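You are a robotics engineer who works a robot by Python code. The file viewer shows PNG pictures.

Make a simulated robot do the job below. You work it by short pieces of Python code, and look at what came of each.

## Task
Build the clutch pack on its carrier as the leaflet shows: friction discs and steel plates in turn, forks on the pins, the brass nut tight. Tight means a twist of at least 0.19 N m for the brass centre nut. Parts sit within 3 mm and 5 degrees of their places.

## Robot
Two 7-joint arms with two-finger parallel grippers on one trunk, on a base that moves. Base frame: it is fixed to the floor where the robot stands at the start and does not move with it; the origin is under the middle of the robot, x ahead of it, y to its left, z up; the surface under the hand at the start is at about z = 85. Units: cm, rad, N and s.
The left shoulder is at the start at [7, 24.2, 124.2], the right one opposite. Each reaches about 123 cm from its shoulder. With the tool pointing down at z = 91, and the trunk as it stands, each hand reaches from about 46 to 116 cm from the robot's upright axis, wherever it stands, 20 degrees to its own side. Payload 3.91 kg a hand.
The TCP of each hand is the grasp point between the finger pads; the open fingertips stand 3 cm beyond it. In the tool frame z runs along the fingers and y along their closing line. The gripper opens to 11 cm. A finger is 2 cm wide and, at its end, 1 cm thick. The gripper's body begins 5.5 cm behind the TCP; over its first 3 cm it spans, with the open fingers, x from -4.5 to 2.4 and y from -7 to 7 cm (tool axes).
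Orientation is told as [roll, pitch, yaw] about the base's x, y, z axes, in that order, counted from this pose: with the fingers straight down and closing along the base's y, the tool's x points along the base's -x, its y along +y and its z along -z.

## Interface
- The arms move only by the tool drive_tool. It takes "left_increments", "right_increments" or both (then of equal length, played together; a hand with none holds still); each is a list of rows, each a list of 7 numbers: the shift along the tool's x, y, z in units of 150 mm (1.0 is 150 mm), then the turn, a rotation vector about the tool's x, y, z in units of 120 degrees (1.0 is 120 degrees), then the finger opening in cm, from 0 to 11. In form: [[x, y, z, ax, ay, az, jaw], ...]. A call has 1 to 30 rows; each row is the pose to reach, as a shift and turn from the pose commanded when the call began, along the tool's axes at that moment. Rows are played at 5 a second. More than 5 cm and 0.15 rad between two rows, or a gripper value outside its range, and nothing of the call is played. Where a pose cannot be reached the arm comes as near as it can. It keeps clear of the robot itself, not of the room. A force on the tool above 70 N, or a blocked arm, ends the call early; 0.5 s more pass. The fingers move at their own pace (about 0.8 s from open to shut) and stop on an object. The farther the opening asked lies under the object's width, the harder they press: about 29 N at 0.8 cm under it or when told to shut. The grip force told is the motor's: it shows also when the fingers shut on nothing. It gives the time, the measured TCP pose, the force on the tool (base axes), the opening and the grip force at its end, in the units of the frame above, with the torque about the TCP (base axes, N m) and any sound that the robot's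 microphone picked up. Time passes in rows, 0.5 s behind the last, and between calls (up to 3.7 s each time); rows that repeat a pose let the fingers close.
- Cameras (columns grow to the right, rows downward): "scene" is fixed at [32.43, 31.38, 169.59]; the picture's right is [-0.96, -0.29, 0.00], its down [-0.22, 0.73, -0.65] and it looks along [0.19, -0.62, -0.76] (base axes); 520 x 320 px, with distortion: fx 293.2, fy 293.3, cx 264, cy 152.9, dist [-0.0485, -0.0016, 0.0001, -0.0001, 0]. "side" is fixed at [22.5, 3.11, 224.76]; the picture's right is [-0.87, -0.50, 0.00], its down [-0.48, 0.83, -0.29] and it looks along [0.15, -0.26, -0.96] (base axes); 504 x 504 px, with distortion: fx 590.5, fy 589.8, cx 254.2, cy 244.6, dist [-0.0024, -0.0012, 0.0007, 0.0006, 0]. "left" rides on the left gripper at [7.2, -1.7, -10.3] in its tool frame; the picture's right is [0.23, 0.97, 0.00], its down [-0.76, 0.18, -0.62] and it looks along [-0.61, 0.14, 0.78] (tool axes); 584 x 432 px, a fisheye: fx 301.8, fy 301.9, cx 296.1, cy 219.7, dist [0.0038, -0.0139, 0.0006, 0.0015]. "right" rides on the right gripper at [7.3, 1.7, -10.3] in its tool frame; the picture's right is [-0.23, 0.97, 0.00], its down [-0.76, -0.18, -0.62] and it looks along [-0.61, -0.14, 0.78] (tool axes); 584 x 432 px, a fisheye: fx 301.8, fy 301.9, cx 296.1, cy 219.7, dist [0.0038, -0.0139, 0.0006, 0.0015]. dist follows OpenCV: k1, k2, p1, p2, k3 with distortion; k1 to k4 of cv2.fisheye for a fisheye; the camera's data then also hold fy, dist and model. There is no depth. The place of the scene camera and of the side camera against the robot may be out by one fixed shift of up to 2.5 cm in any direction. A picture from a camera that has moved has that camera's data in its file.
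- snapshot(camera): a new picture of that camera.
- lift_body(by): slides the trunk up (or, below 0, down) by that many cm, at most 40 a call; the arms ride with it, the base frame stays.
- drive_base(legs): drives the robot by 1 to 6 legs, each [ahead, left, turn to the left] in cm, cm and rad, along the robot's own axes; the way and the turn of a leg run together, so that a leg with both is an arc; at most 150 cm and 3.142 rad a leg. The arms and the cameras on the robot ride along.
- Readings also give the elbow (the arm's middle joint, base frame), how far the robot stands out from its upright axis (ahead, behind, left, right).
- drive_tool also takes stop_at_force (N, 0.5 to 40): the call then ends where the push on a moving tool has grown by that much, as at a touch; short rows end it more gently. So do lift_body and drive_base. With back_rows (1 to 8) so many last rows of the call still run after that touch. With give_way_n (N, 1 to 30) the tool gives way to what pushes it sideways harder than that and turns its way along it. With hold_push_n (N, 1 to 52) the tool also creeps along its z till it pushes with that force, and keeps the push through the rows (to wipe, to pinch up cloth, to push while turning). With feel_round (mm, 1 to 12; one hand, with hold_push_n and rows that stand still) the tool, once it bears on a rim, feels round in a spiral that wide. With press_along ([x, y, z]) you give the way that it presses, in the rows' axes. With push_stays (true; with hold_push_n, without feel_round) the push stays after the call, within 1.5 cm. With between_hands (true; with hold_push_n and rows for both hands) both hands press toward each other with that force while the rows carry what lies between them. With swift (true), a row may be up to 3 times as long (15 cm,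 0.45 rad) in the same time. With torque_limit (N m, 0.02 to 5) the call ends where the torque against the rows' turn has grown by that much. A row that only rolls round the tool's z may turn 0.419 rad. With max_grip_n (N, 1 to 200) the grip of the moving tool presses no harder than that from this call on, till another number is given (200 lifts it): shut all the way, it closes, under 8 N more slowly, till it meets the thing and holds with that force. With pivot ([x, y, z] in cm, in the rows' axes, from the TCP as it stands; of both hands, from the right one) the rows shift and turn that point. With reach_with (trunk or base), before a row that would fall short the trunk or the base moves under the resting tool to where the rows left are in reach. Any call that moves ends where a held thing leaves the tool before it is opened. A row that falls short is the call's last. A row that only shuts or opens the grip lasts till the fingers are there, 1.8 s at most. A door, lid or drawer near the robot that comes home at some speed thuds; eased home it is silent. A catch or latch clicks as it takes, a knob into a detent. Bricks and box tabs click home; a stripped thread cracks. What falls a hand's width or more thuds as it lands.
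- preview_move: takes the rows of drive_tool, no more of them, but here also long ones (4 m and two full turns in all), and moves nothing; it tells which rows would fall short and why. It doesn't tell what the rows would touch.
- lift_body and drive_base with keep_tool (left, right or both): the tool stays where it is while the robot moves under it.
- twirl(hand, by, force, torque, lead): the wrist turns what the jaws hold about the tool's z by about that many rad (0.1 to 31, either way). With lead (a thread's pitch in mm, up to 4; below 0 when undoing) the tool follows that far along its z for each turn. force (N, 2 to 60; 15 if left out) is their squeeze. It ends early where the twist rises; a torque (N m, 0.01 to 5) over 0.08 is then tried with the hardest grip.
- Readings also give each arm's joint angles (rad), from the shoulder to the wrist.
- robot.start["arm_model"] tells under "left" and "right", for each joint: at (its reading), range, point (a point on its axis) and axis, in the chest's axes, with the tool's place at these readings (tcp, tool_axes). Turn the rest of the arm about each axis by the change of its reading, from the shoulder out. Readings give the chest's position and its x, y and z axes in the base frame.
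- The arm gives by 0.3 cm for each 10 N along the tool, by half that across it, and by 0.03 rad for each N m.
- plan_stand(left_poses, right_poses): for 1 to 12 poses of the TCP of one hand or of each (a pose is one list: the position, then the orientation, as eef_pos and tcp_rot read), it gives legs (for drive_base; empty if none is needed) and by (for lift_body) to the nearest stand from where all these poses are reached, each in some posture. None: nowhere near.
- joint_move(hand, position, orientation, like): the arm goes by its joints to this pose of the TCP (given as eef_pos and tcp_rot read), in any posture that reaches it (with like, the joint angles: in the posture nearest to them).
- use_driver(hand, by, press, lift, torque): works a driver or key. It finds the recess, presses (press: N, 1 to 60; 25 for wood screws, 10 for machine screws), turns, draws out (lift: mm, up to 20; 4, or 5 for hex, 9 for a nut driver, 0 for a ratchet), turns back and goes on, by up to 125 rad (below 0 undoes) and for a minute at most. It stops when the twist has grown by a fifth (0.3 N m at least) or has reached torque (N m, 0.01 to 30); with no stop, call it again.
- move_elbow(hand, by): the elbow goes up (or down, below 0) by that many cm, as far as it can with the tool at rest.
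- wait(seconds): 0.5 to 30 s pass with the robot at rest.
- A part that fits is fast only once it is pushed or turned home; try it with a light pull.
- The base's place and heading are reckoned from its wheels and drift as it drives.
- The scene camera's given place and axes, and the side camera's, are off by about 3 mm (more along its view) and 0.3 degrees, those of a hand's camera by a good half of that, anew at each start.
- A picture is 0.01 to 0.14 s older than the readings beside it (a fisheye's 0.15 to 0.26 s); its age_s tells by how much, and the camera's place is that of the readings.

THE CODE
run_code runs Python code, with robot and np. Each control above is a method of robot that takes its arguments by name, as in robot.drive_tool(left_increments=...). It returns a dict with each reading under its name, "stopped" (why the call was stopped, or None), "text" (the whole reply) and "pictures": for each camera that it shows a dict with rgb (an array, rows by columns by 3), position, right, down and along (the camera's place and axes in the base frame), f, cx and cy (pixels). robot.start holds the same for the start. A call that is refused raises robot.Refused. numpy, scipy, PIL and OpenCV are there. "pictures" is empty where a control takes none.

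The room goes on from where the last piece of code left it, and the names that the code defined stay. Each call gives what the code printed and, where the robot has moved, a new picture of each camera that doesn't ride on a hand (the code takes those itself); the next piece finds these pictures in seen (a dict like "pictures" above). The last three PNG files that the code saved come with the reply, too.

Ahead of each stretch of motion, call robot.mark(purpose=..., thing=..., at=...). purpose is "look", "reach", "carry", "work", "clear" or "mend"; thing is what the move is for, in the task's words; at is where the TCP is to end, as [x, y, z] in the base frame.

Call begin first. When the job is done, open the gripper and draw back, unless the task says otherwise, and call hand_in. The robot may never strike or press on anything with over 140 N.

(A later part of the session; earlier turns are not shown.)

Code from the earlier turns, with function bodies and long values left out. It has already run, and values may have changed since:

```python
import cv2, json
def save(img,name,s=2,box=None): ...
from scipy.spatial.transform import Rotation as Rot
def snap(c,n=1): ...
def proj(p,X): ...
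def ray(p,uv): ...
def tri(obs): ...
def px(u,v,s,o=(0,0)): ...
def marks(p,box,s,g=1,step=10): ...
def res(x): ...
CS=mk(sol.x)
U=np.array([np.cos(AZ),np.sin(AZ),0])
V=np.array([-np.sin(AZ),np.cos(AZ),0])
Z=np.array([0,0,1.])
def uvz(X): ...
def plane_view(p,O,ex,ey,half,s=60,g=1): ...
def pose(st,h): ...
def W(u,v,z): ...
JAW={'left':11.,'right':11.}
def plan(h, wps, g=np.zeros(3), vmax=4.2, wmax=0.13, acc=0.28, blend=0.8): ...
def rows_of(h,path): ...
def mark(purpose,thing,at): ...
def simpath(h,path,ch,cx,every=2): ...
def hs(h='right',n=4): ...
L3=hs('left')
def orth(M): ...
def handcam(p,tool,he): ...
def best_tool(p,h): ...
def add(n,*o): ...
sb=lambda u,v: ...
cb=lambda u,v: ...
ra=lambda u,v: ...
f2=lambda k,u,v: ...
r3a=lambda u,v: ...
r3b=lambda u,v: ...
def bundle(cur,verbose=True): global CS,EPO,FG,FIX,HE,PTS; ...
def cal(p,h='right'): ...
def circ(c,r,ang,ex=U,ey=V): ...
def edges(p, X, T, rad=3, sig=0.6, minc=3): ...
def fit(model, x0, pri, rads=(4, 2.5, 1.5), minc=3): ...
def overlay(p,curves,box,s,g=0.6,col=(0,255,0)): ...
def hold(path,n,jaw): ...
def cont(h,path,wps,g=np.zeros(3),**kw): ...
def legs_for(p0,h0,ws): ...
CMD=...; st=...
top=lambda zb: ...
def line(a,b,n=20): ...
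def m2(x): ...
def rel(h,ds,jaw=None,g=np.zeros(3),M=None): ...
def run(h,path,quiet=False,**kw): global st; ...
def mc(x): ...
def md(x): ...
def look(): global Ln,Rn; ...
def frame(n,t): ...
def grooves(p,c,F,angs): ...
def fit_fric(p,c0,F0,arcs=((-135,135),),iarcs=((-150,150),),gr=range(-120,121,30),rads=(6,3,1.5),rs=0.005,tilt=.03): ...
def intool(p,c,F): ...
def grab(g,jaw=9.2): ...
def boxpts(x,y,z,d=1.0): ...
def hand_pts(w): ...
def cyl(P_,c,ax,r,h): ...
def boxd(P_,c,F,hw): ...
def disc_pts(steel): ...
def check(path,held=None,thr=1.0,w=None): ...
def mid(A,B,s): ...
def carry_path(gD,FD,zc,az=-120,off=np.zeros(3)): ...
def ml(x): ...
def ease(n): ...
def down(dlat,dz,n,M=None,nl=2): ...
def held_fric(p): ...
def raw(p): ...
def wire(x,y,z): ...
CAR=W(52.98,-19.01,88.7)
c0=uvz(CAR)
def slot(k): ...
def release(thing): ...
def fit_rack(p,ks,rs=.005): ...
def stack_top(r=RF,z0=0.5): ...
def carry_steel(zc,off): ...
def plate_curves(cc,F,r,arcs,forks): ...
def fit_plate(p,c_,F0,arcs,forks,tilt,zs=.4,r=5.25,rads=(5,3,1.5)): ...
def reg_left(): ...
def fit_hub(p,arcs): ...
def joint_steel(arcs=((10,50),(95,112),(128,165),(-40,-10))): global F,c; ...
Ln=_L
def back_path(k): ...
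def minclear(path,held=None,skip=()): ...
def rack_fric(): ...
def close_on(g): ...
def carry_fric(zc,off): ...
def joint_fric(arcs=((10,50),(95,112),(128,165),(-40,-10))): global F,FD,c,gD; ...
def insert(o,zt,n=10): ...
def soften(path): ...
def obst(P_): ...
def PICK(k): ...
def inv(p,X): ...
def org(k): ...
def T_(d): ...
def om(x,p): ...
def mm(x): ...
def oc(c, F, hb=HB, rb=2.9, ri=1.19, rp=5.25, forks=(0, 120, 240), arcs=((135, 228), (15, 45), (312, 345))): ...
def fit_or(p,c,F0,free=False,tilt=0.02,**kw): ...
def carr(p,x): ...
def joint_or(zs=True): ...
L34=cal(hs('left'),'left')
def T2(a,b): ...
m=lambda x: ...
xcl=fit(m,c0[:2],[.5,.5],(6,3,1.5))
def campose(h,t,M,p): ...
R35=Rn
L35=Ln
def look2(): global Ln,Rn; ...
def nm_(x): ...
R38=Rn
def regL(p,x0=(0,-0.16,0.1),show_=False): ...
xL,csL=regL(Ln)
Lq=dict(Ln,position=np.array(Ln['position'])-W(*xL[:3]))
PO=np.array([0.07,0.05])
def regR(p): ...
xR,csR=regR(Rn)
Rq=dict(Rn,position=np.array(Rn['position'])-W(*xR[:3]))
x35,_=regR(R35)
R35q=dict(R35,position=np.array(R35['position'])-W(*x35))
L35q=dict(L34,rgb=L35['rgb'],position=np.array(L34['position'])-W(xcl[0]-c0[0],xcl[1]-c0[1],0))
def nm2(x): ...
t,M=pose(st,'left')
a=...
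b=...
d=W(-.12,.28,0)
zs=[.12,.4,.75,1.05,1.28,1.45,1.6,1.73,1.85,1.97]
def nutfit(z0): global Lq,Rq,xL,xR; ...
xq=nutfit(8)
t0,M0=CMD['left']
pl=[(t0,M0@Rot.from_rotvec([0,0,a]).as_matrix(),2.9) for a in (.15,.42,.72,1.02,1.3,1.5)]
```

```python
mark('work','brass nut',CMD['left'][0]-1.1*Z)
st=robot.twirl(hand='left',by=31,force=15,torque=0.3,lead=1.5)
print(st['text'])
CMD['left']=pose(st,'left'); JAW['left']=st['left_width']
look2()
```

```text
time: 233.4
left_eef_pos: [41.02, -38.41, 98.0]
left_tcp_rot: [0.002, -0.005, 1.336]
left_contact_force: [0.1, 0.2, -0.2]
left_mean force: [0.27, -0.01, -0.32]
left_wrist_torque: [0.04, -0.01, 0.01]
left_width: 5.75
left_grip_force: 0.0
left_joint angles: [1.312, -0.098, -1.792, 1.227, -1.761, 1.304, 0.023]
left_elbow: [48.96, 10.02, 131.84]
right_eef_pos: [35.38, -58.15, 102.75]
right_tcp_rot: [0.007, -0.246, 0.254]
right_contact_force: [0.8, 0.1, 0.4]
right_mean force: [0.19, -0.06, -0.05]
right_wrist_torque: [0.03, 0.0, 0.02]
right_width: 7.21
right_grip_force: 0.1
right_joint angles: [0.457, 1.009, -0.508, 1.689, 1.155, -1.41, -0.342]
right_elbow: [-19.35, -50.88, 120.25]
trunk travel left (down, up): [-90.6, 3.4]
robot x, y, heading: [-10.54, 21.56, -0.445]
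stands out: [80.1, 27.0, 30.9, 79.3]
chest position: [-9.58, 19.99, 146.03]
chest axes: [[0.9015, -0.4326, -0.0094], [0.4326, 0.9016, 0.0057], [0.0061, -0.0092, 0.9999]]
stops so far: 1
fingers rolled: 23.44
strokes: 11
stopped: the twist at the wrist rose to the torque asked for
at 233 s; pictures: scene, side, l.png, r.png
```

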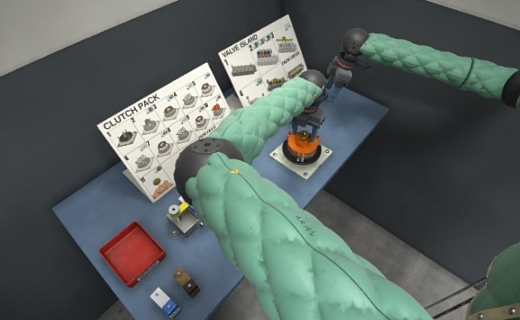

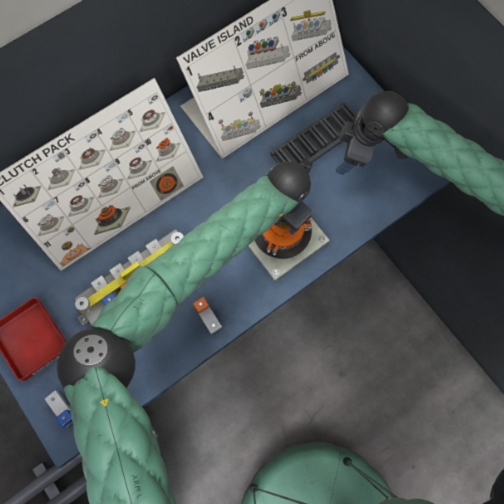

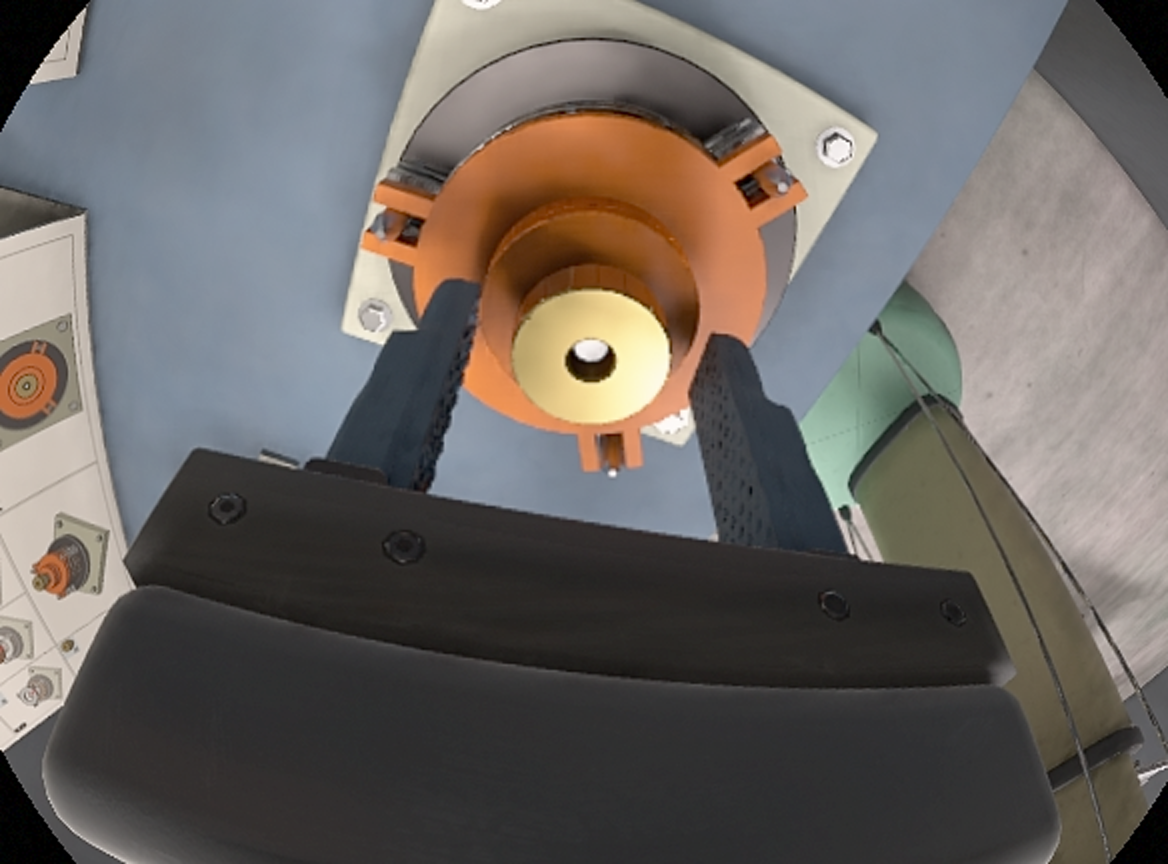

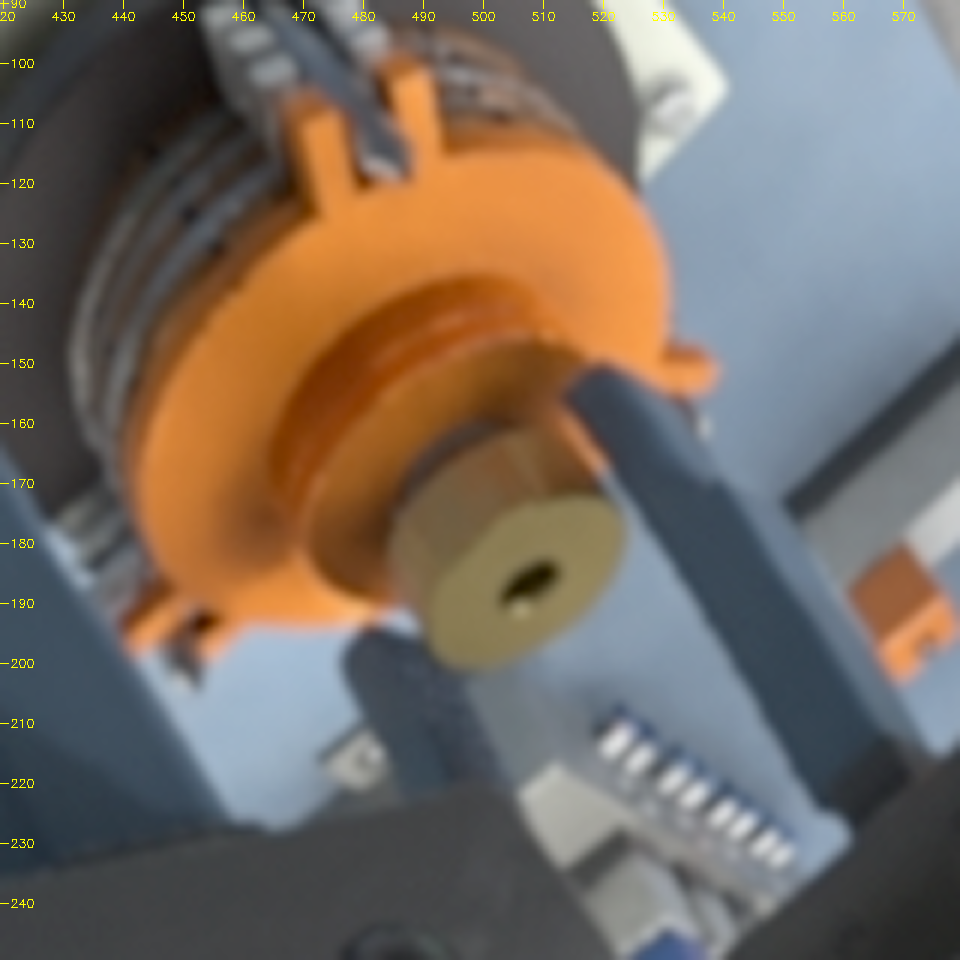

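```python
R40=cal(hs('right',12)); L40=cal(hs('left',8),'left')
N0=W(57.85,-2.25,86.2); tiles=[]
for k in ['L1','L3','R2','R3','R4','R5','R6','R7','R8','R9','R10','R11','R12','R13','R14','R15','R21','R32','R34','R35']:
    p=globals()[k]
    if k in CS: p=dict(CS[k],rgb=p['rgb'])
    uv=np.ravel(proj(p,N0)); dv=np.array(p['position'])-N0; el=np.degrees(np.arctan2(dv[2],np.hypot(*dv[:2])))
    if 25<uv[0]<559 and 25<uv[1]<407 and el<45:
        o=(uv-25).astype(int); im=overlay(p,[circ(W(57.83,-2.25,84.95),1.9,np.r_[0:360:30]),circ(W(57.83,-2.25,87.1),1.9,np.r_[0:360:30])],np.array([*o,*(o+50)]),8,0.55)
        cv2.putText(im,'%s el %.0f d %.0f'%(k,el,np.linalg.norm(dv)),(5,20),0,0.6,(255,0,0),2); tiles.append(im)
while len(tiles)%4: tiles.append(np.zeros_like(tiles[0]))
save(np.vstack([np.hstack(tiles[i:i+4]) for i in range(0,len(tiles),4)]),'d1.png',1)
save(np.hstack([marks(p,(475,150,540,215),9,0.6) for p in (R35,R38,R40)]),'d2.png',1)
C=snap('scene',12); save(marks(C,(275,115,330,170),16,0.7),'d3.png',1)
```

```text
at 233 s; pictures: d1.png, d2.png, d3.png
```

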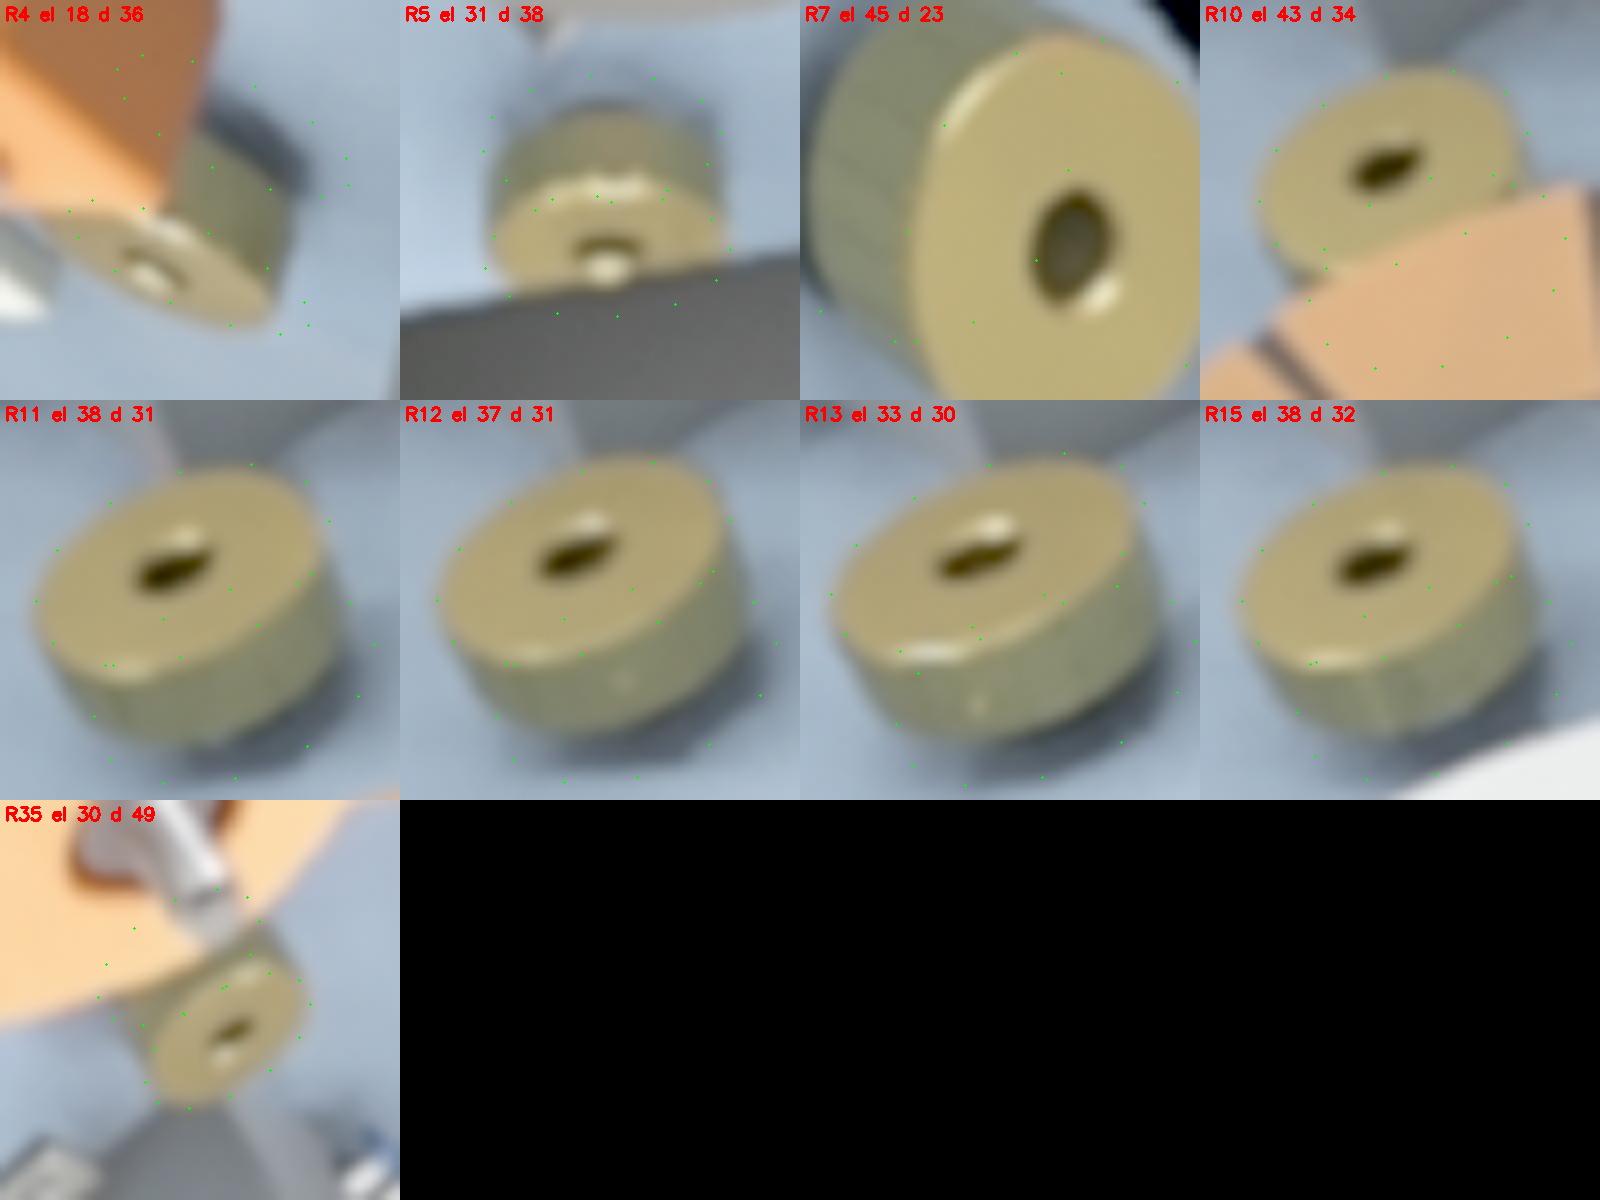

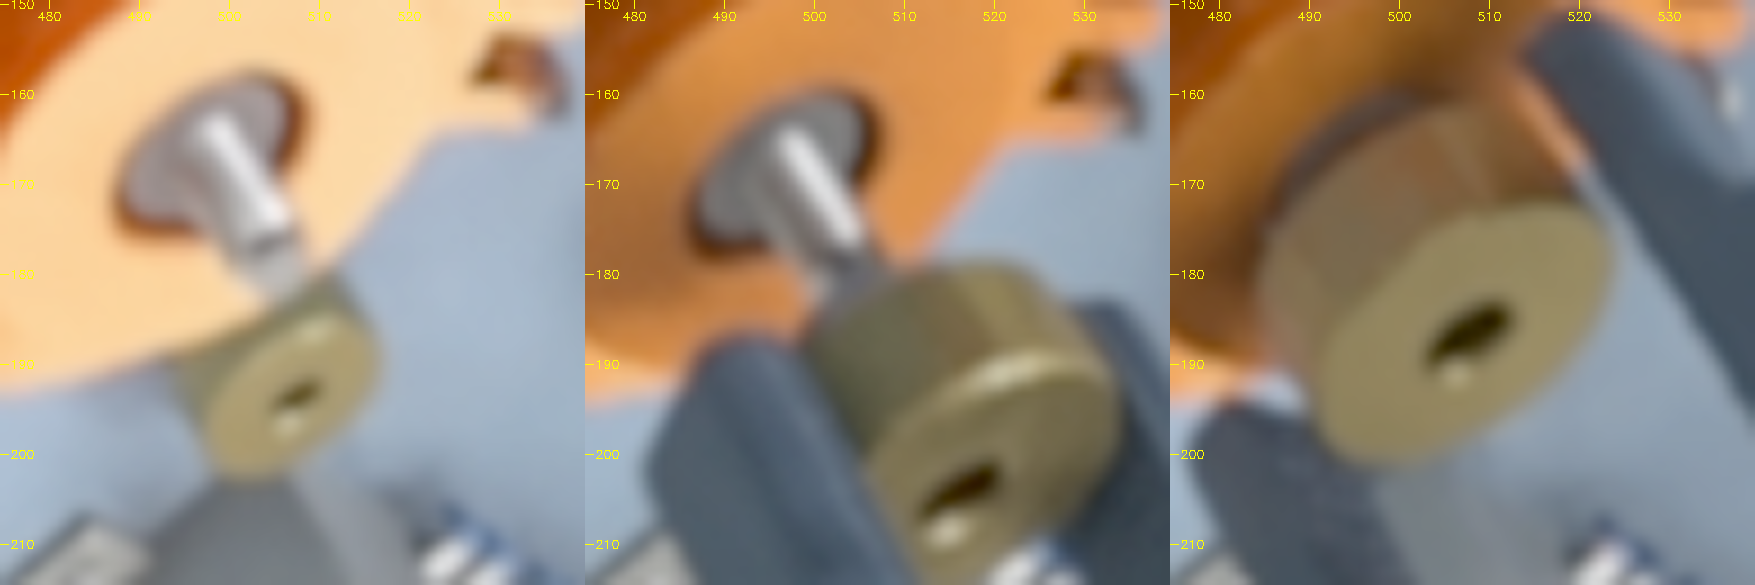

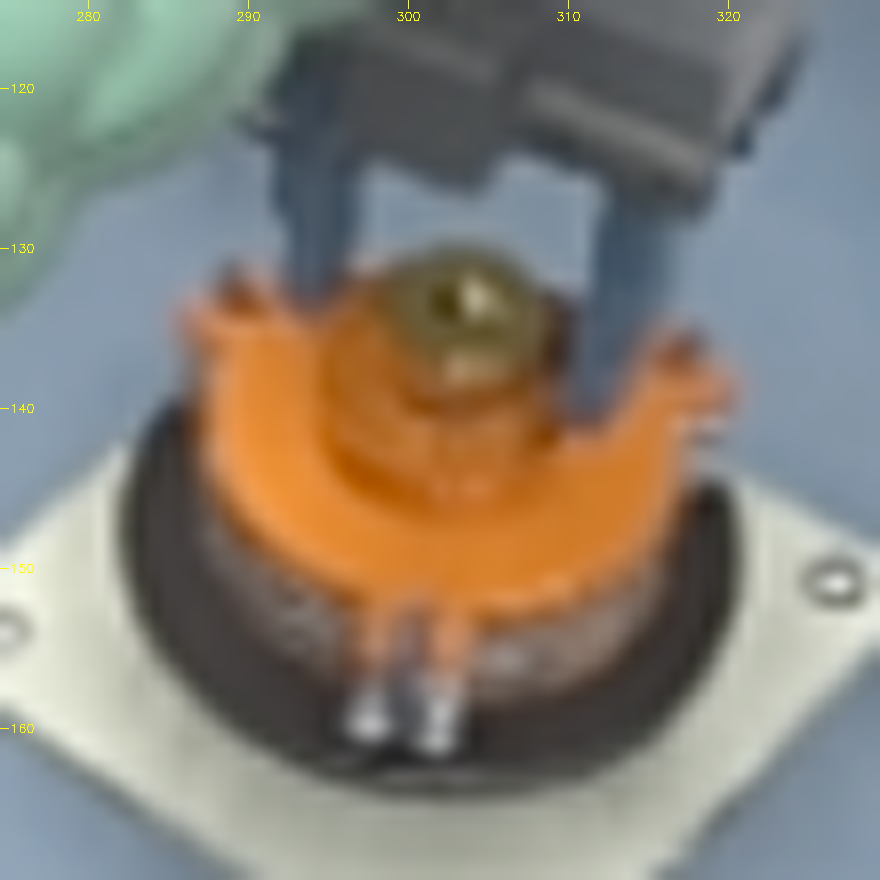

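```python
names=['L1','L3','L5','L6','L34','L36','L38','L40','R1','R2','R3','R4','R5','R6','R7','R8','R9','R10','R11','R12','R13','R14','R15','R21','R30','R32','R34','R35','R40']
def getp(k):
    p=globals()[k]
    return dict(CS[k],rgb=p['rgb']) if k in CS else p
tiles=[]
for K0 in (W(64.2,3.4,94),W(64.2,35.0,94)):
  for k in names:
    p=getp(k)
    uv=np.ravel(proj(p,K0)); dv=np.array(p['position'])-K0; el=np.degrees(np.arctan2(dv[2],np.hypot(*dv[:2])))
    if 0<uv[0]<584 and 0<uv[1]<300 and el<35:
        o=np.clip((uv-30).astype(int),0,[524,372]); im=overlay(p,[],np.array([*o,*(o+60)]),7,0.7)
        cv2.putText(im,'%s el %.0f d %.0f'%(k,el,np.linalg.norm(dv)),(5,20),0,0.6,(255,0,0),2); tiles.append(im)
while len(tiles)%4: tiles.append(np.zeros_like(tiles[0]))
save(np.vstack([np.hstack(tiles[i:i+4]) for i in range(0,len(tiles),4)]),'d1.png',1)
save(L3['rgb'],'d2.png',3)
save(np.rot90(marks(L34,(290,205,420,285),11,1),2).copy(),'d3.png',1)
```

```text
at 233 s; pictures: d1.png, d2.png, d3.png
```

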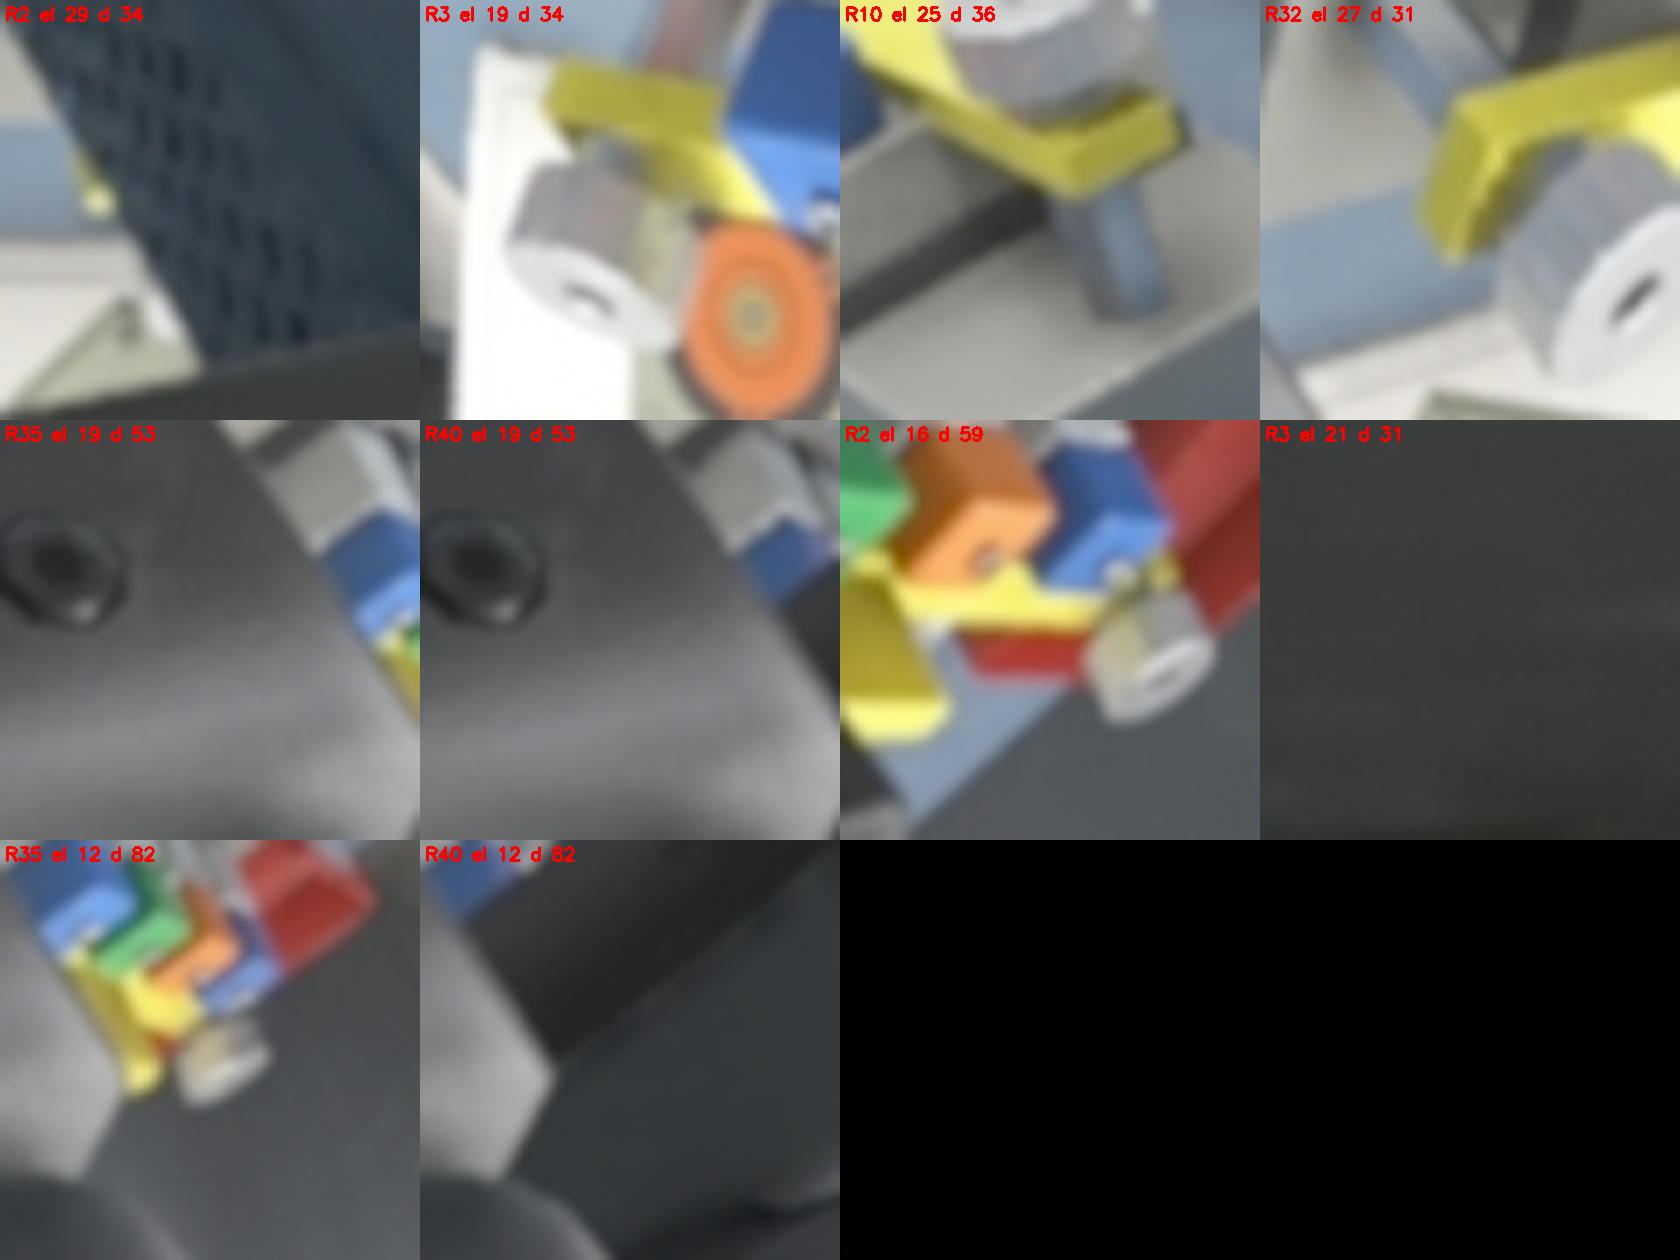

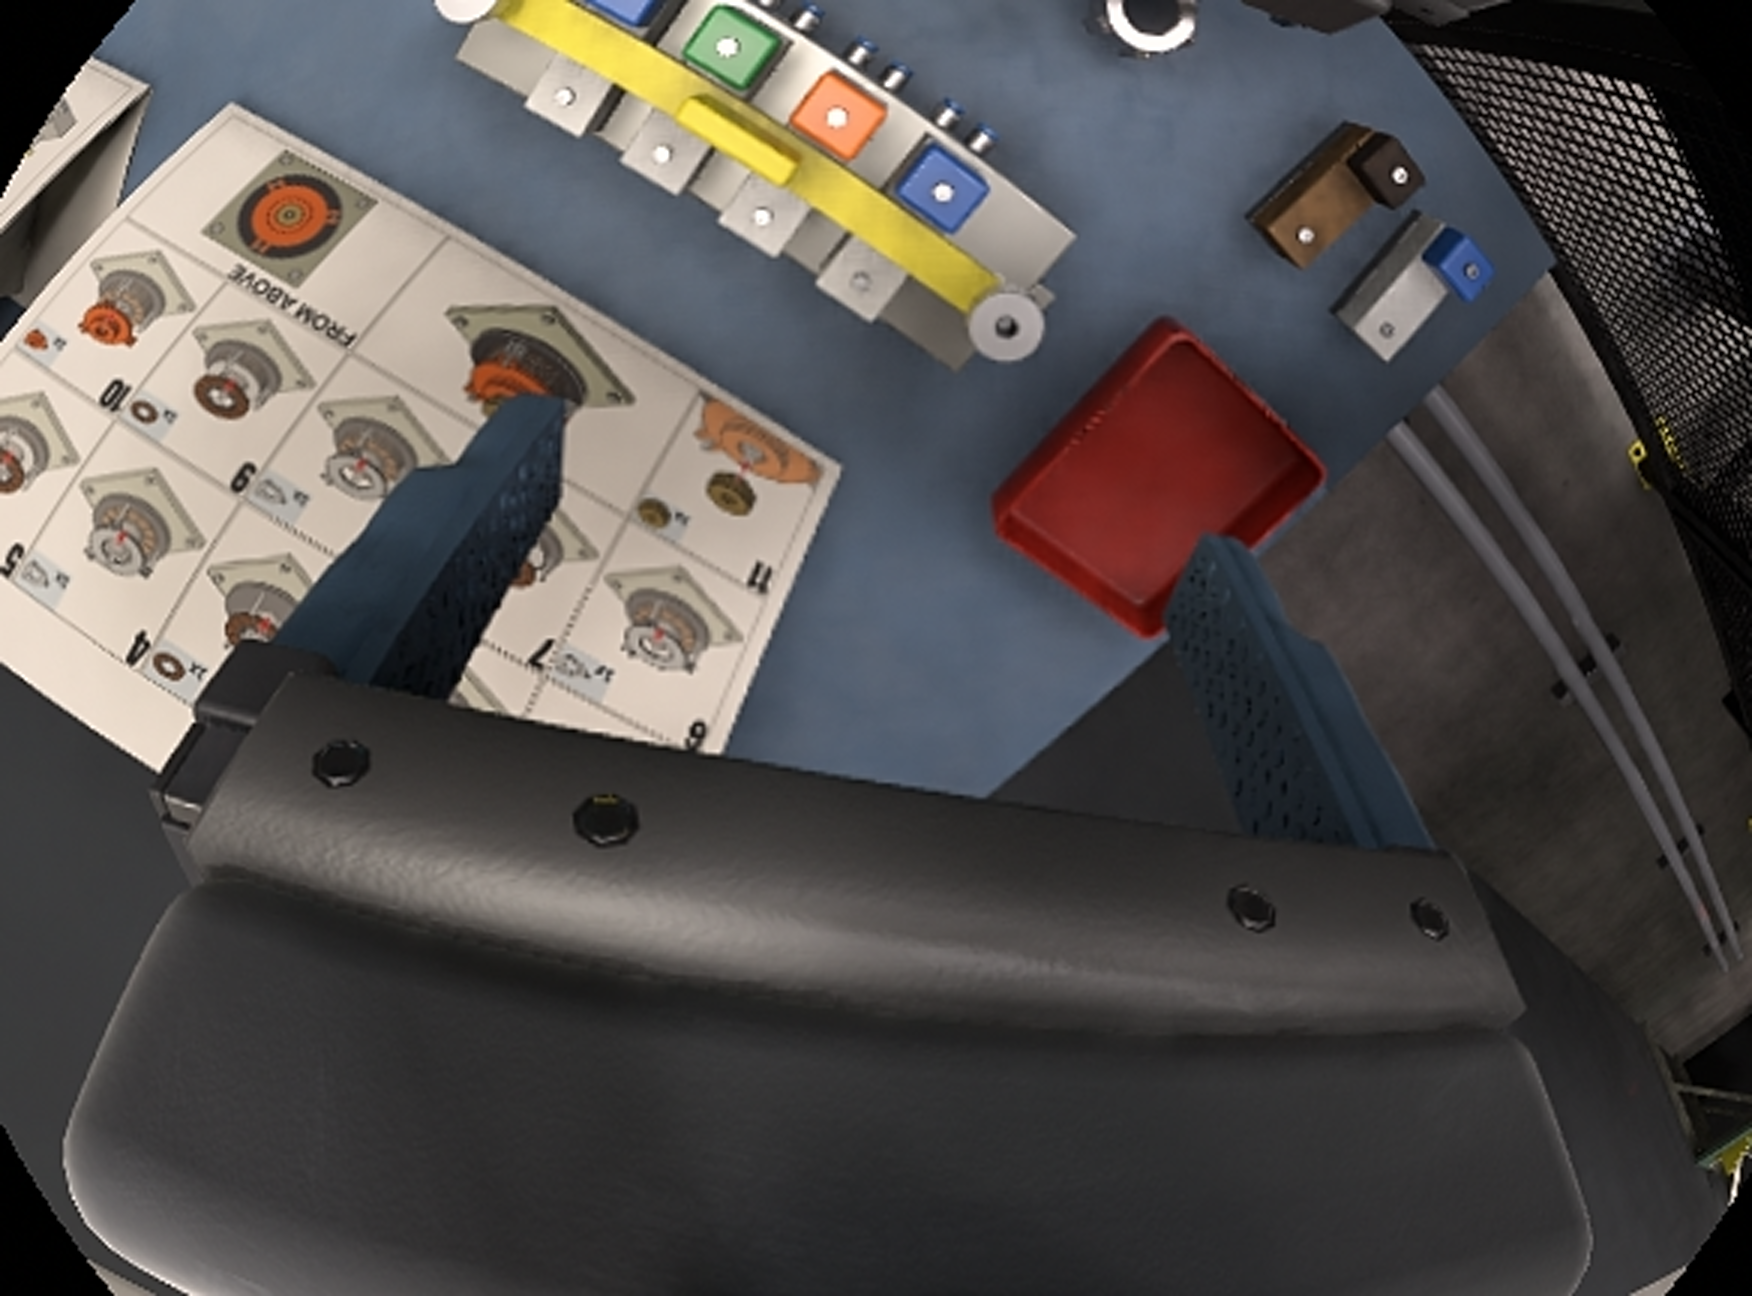

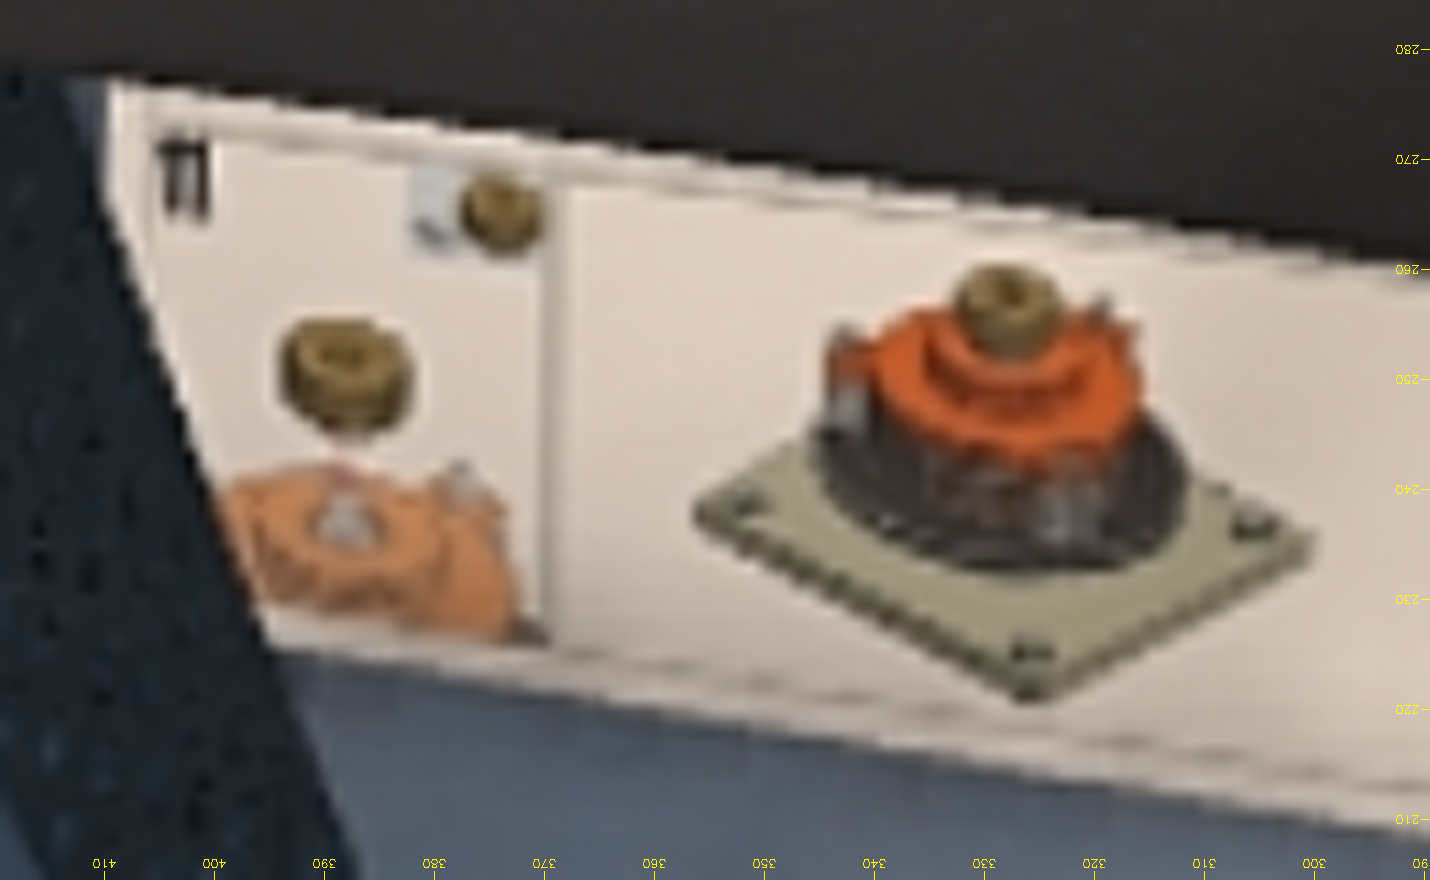

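```python
nl=-0.866*U+0.5*Z; ey_=0.5*U+0.866*Z; ex_=-V
def onplane(p,uv):
    d=ray(p,np.array(uv,float)); o=np.array(p['position']); return o+d*((W(78.4,0,85)-o)@nl)/(d@nl)
O=onplane(L34,(328,241)); print(uvz(O))
Sx=dict(CS['S'],rgb=snap('side',12)['rgb'])
tiles=[]
for k,p in [('L34',L34),('L5',getp('L5')),('L1',getp('L1')),('S',Sx),('R1',getp('R1')),('R2',getp('R2')),('R3',getp('R3')),('R5',getp('R5'))]:
    im=plane_view(p,O,ex_,ey_,6,38,0.9); cv2.putText(im,k,(5,20),0,0.6,(255,0,0),2); tiles.append(im)
save(np.vstack([np.hstack(tiles[i:i+4]) for i in range(0,len(tiles),4)]),'d1.png',1)
# the real nut now
xR,csR=regR(R40); Rq=dict(R40,position=np.array(R40['position'])-W(*xR[:3])-W(.09,0,-.1))
def m(x):
    cc=CAR+W(*x[:3]); pc=cc+W(x[3],x[4],3.45+x[5])
    return [(L40,circ(cc,7.15,np.r_[255:345:3])),(L40,circ(cc,7.15,np.r_[190:225:3]))]+[(L40,circ(pc,5.25,np.r_[a:b:3])) for a,b in ((188,226),(15,30),(75,105),(135,150))]+[(L40,line(cc+W(a,b,-2.77),cc+W(a2,b2,-2.77))) for a,b,a2,b2 in ((-8.5,-8,-8.5,-1),(-8,-8.5,3,-8.5),(8.5,-7,8.5,7))]+[(L40,circ(pc+x[6]*Z,2.98,np.r_[175:215:4])),(L40,circ(pc+x[6]*Z,2.96,np.r_[255:345:4]))]
xL=fit(m,[0,0,0,0,0,0,1.46],[.3,.3,.3,.08,.08,.1,.03],(5,3,1.5)); csL=[X-W(*xL[:3]) for _,X in m(xL)]
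Lq=dict(L40,position=np.array(L40['position'])-W(*xL[:3]))
def nm3(x):
    c=CAR+W(*x[:3]); F=Rot.from_rotvec([x[6],x[7],0]).as_matrix(); ex,ey=F@U,F@V
    return [(Lq,circ(c,x[3],np.r_[0:360:5],ex,ey)),(Lq,circ(c,x[4],np.r_[0:360:14],ex,ey)),(Lq,circ(c-x[5]*F[:,2],x[3]+.04,np.r_[245:350:5],ex,ey))]
xq=fit(nm3,[0,0,7.3,1.87,.58,1.33,0,0],[.03,.03,.3,.05,.05,.1,.05,.05],(4,2,1.5))
xq2=fit(lambda x:[(Rq,circ(CAR+W(*x[:3]),x[3],np.r_[0:360:6]))],[0,0,7.3,1.87],[.1,.02,.3,.05],(4,2,1.5))
a=overlay(Lq,csL+[X for _,X in nm3(xq)],np.array([170,0,440,240]),4,0.7)
b=overlay(Rq,[circ(CAR+W(*xq2[:3]),xq2[3],np.r_[0:360:10]),circ(CAR+W(*xq2[:3])-1.33*Z,1.9,np.r_[170:350:10]),circ(CAR+W(0,0.05,5.0),1.25,np.r_[170:350:10]),circ(CAR+W(0,0.05,5.0),2.95,np.r_[170:350:10])],np.array([460,130,540,210]),12,0.6)
save(np.hstack([a,b]),'d2.png',0.9)
```

```text
[80.701 12.874 88.985]
fit [ 0.209 -0.03   0.249] sd [0.009 0.031 0.026] n 108 med px 0.33
fit [ 0.031  0.065 -0.017  0.016  0.025  0.204  1.476] sd [0.005 0.005 0.012 0.009 0.01  0.018 0.021] n 159 med px 0.18
fit [-0.024 -0.008  7.511  1.869  0.596  1.377 -0.     0.004] sd [0.012 0.027 0.048 0.008 0.005 0.02  0.005 0.005] n 119 med px 0.11
fit [-0.072  0.001  7.315  1.854] sd [0.009 0.02  0.013 0.007] n 59 med px 0.1
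at 233 s; pictures: d1.png, d2.png
```

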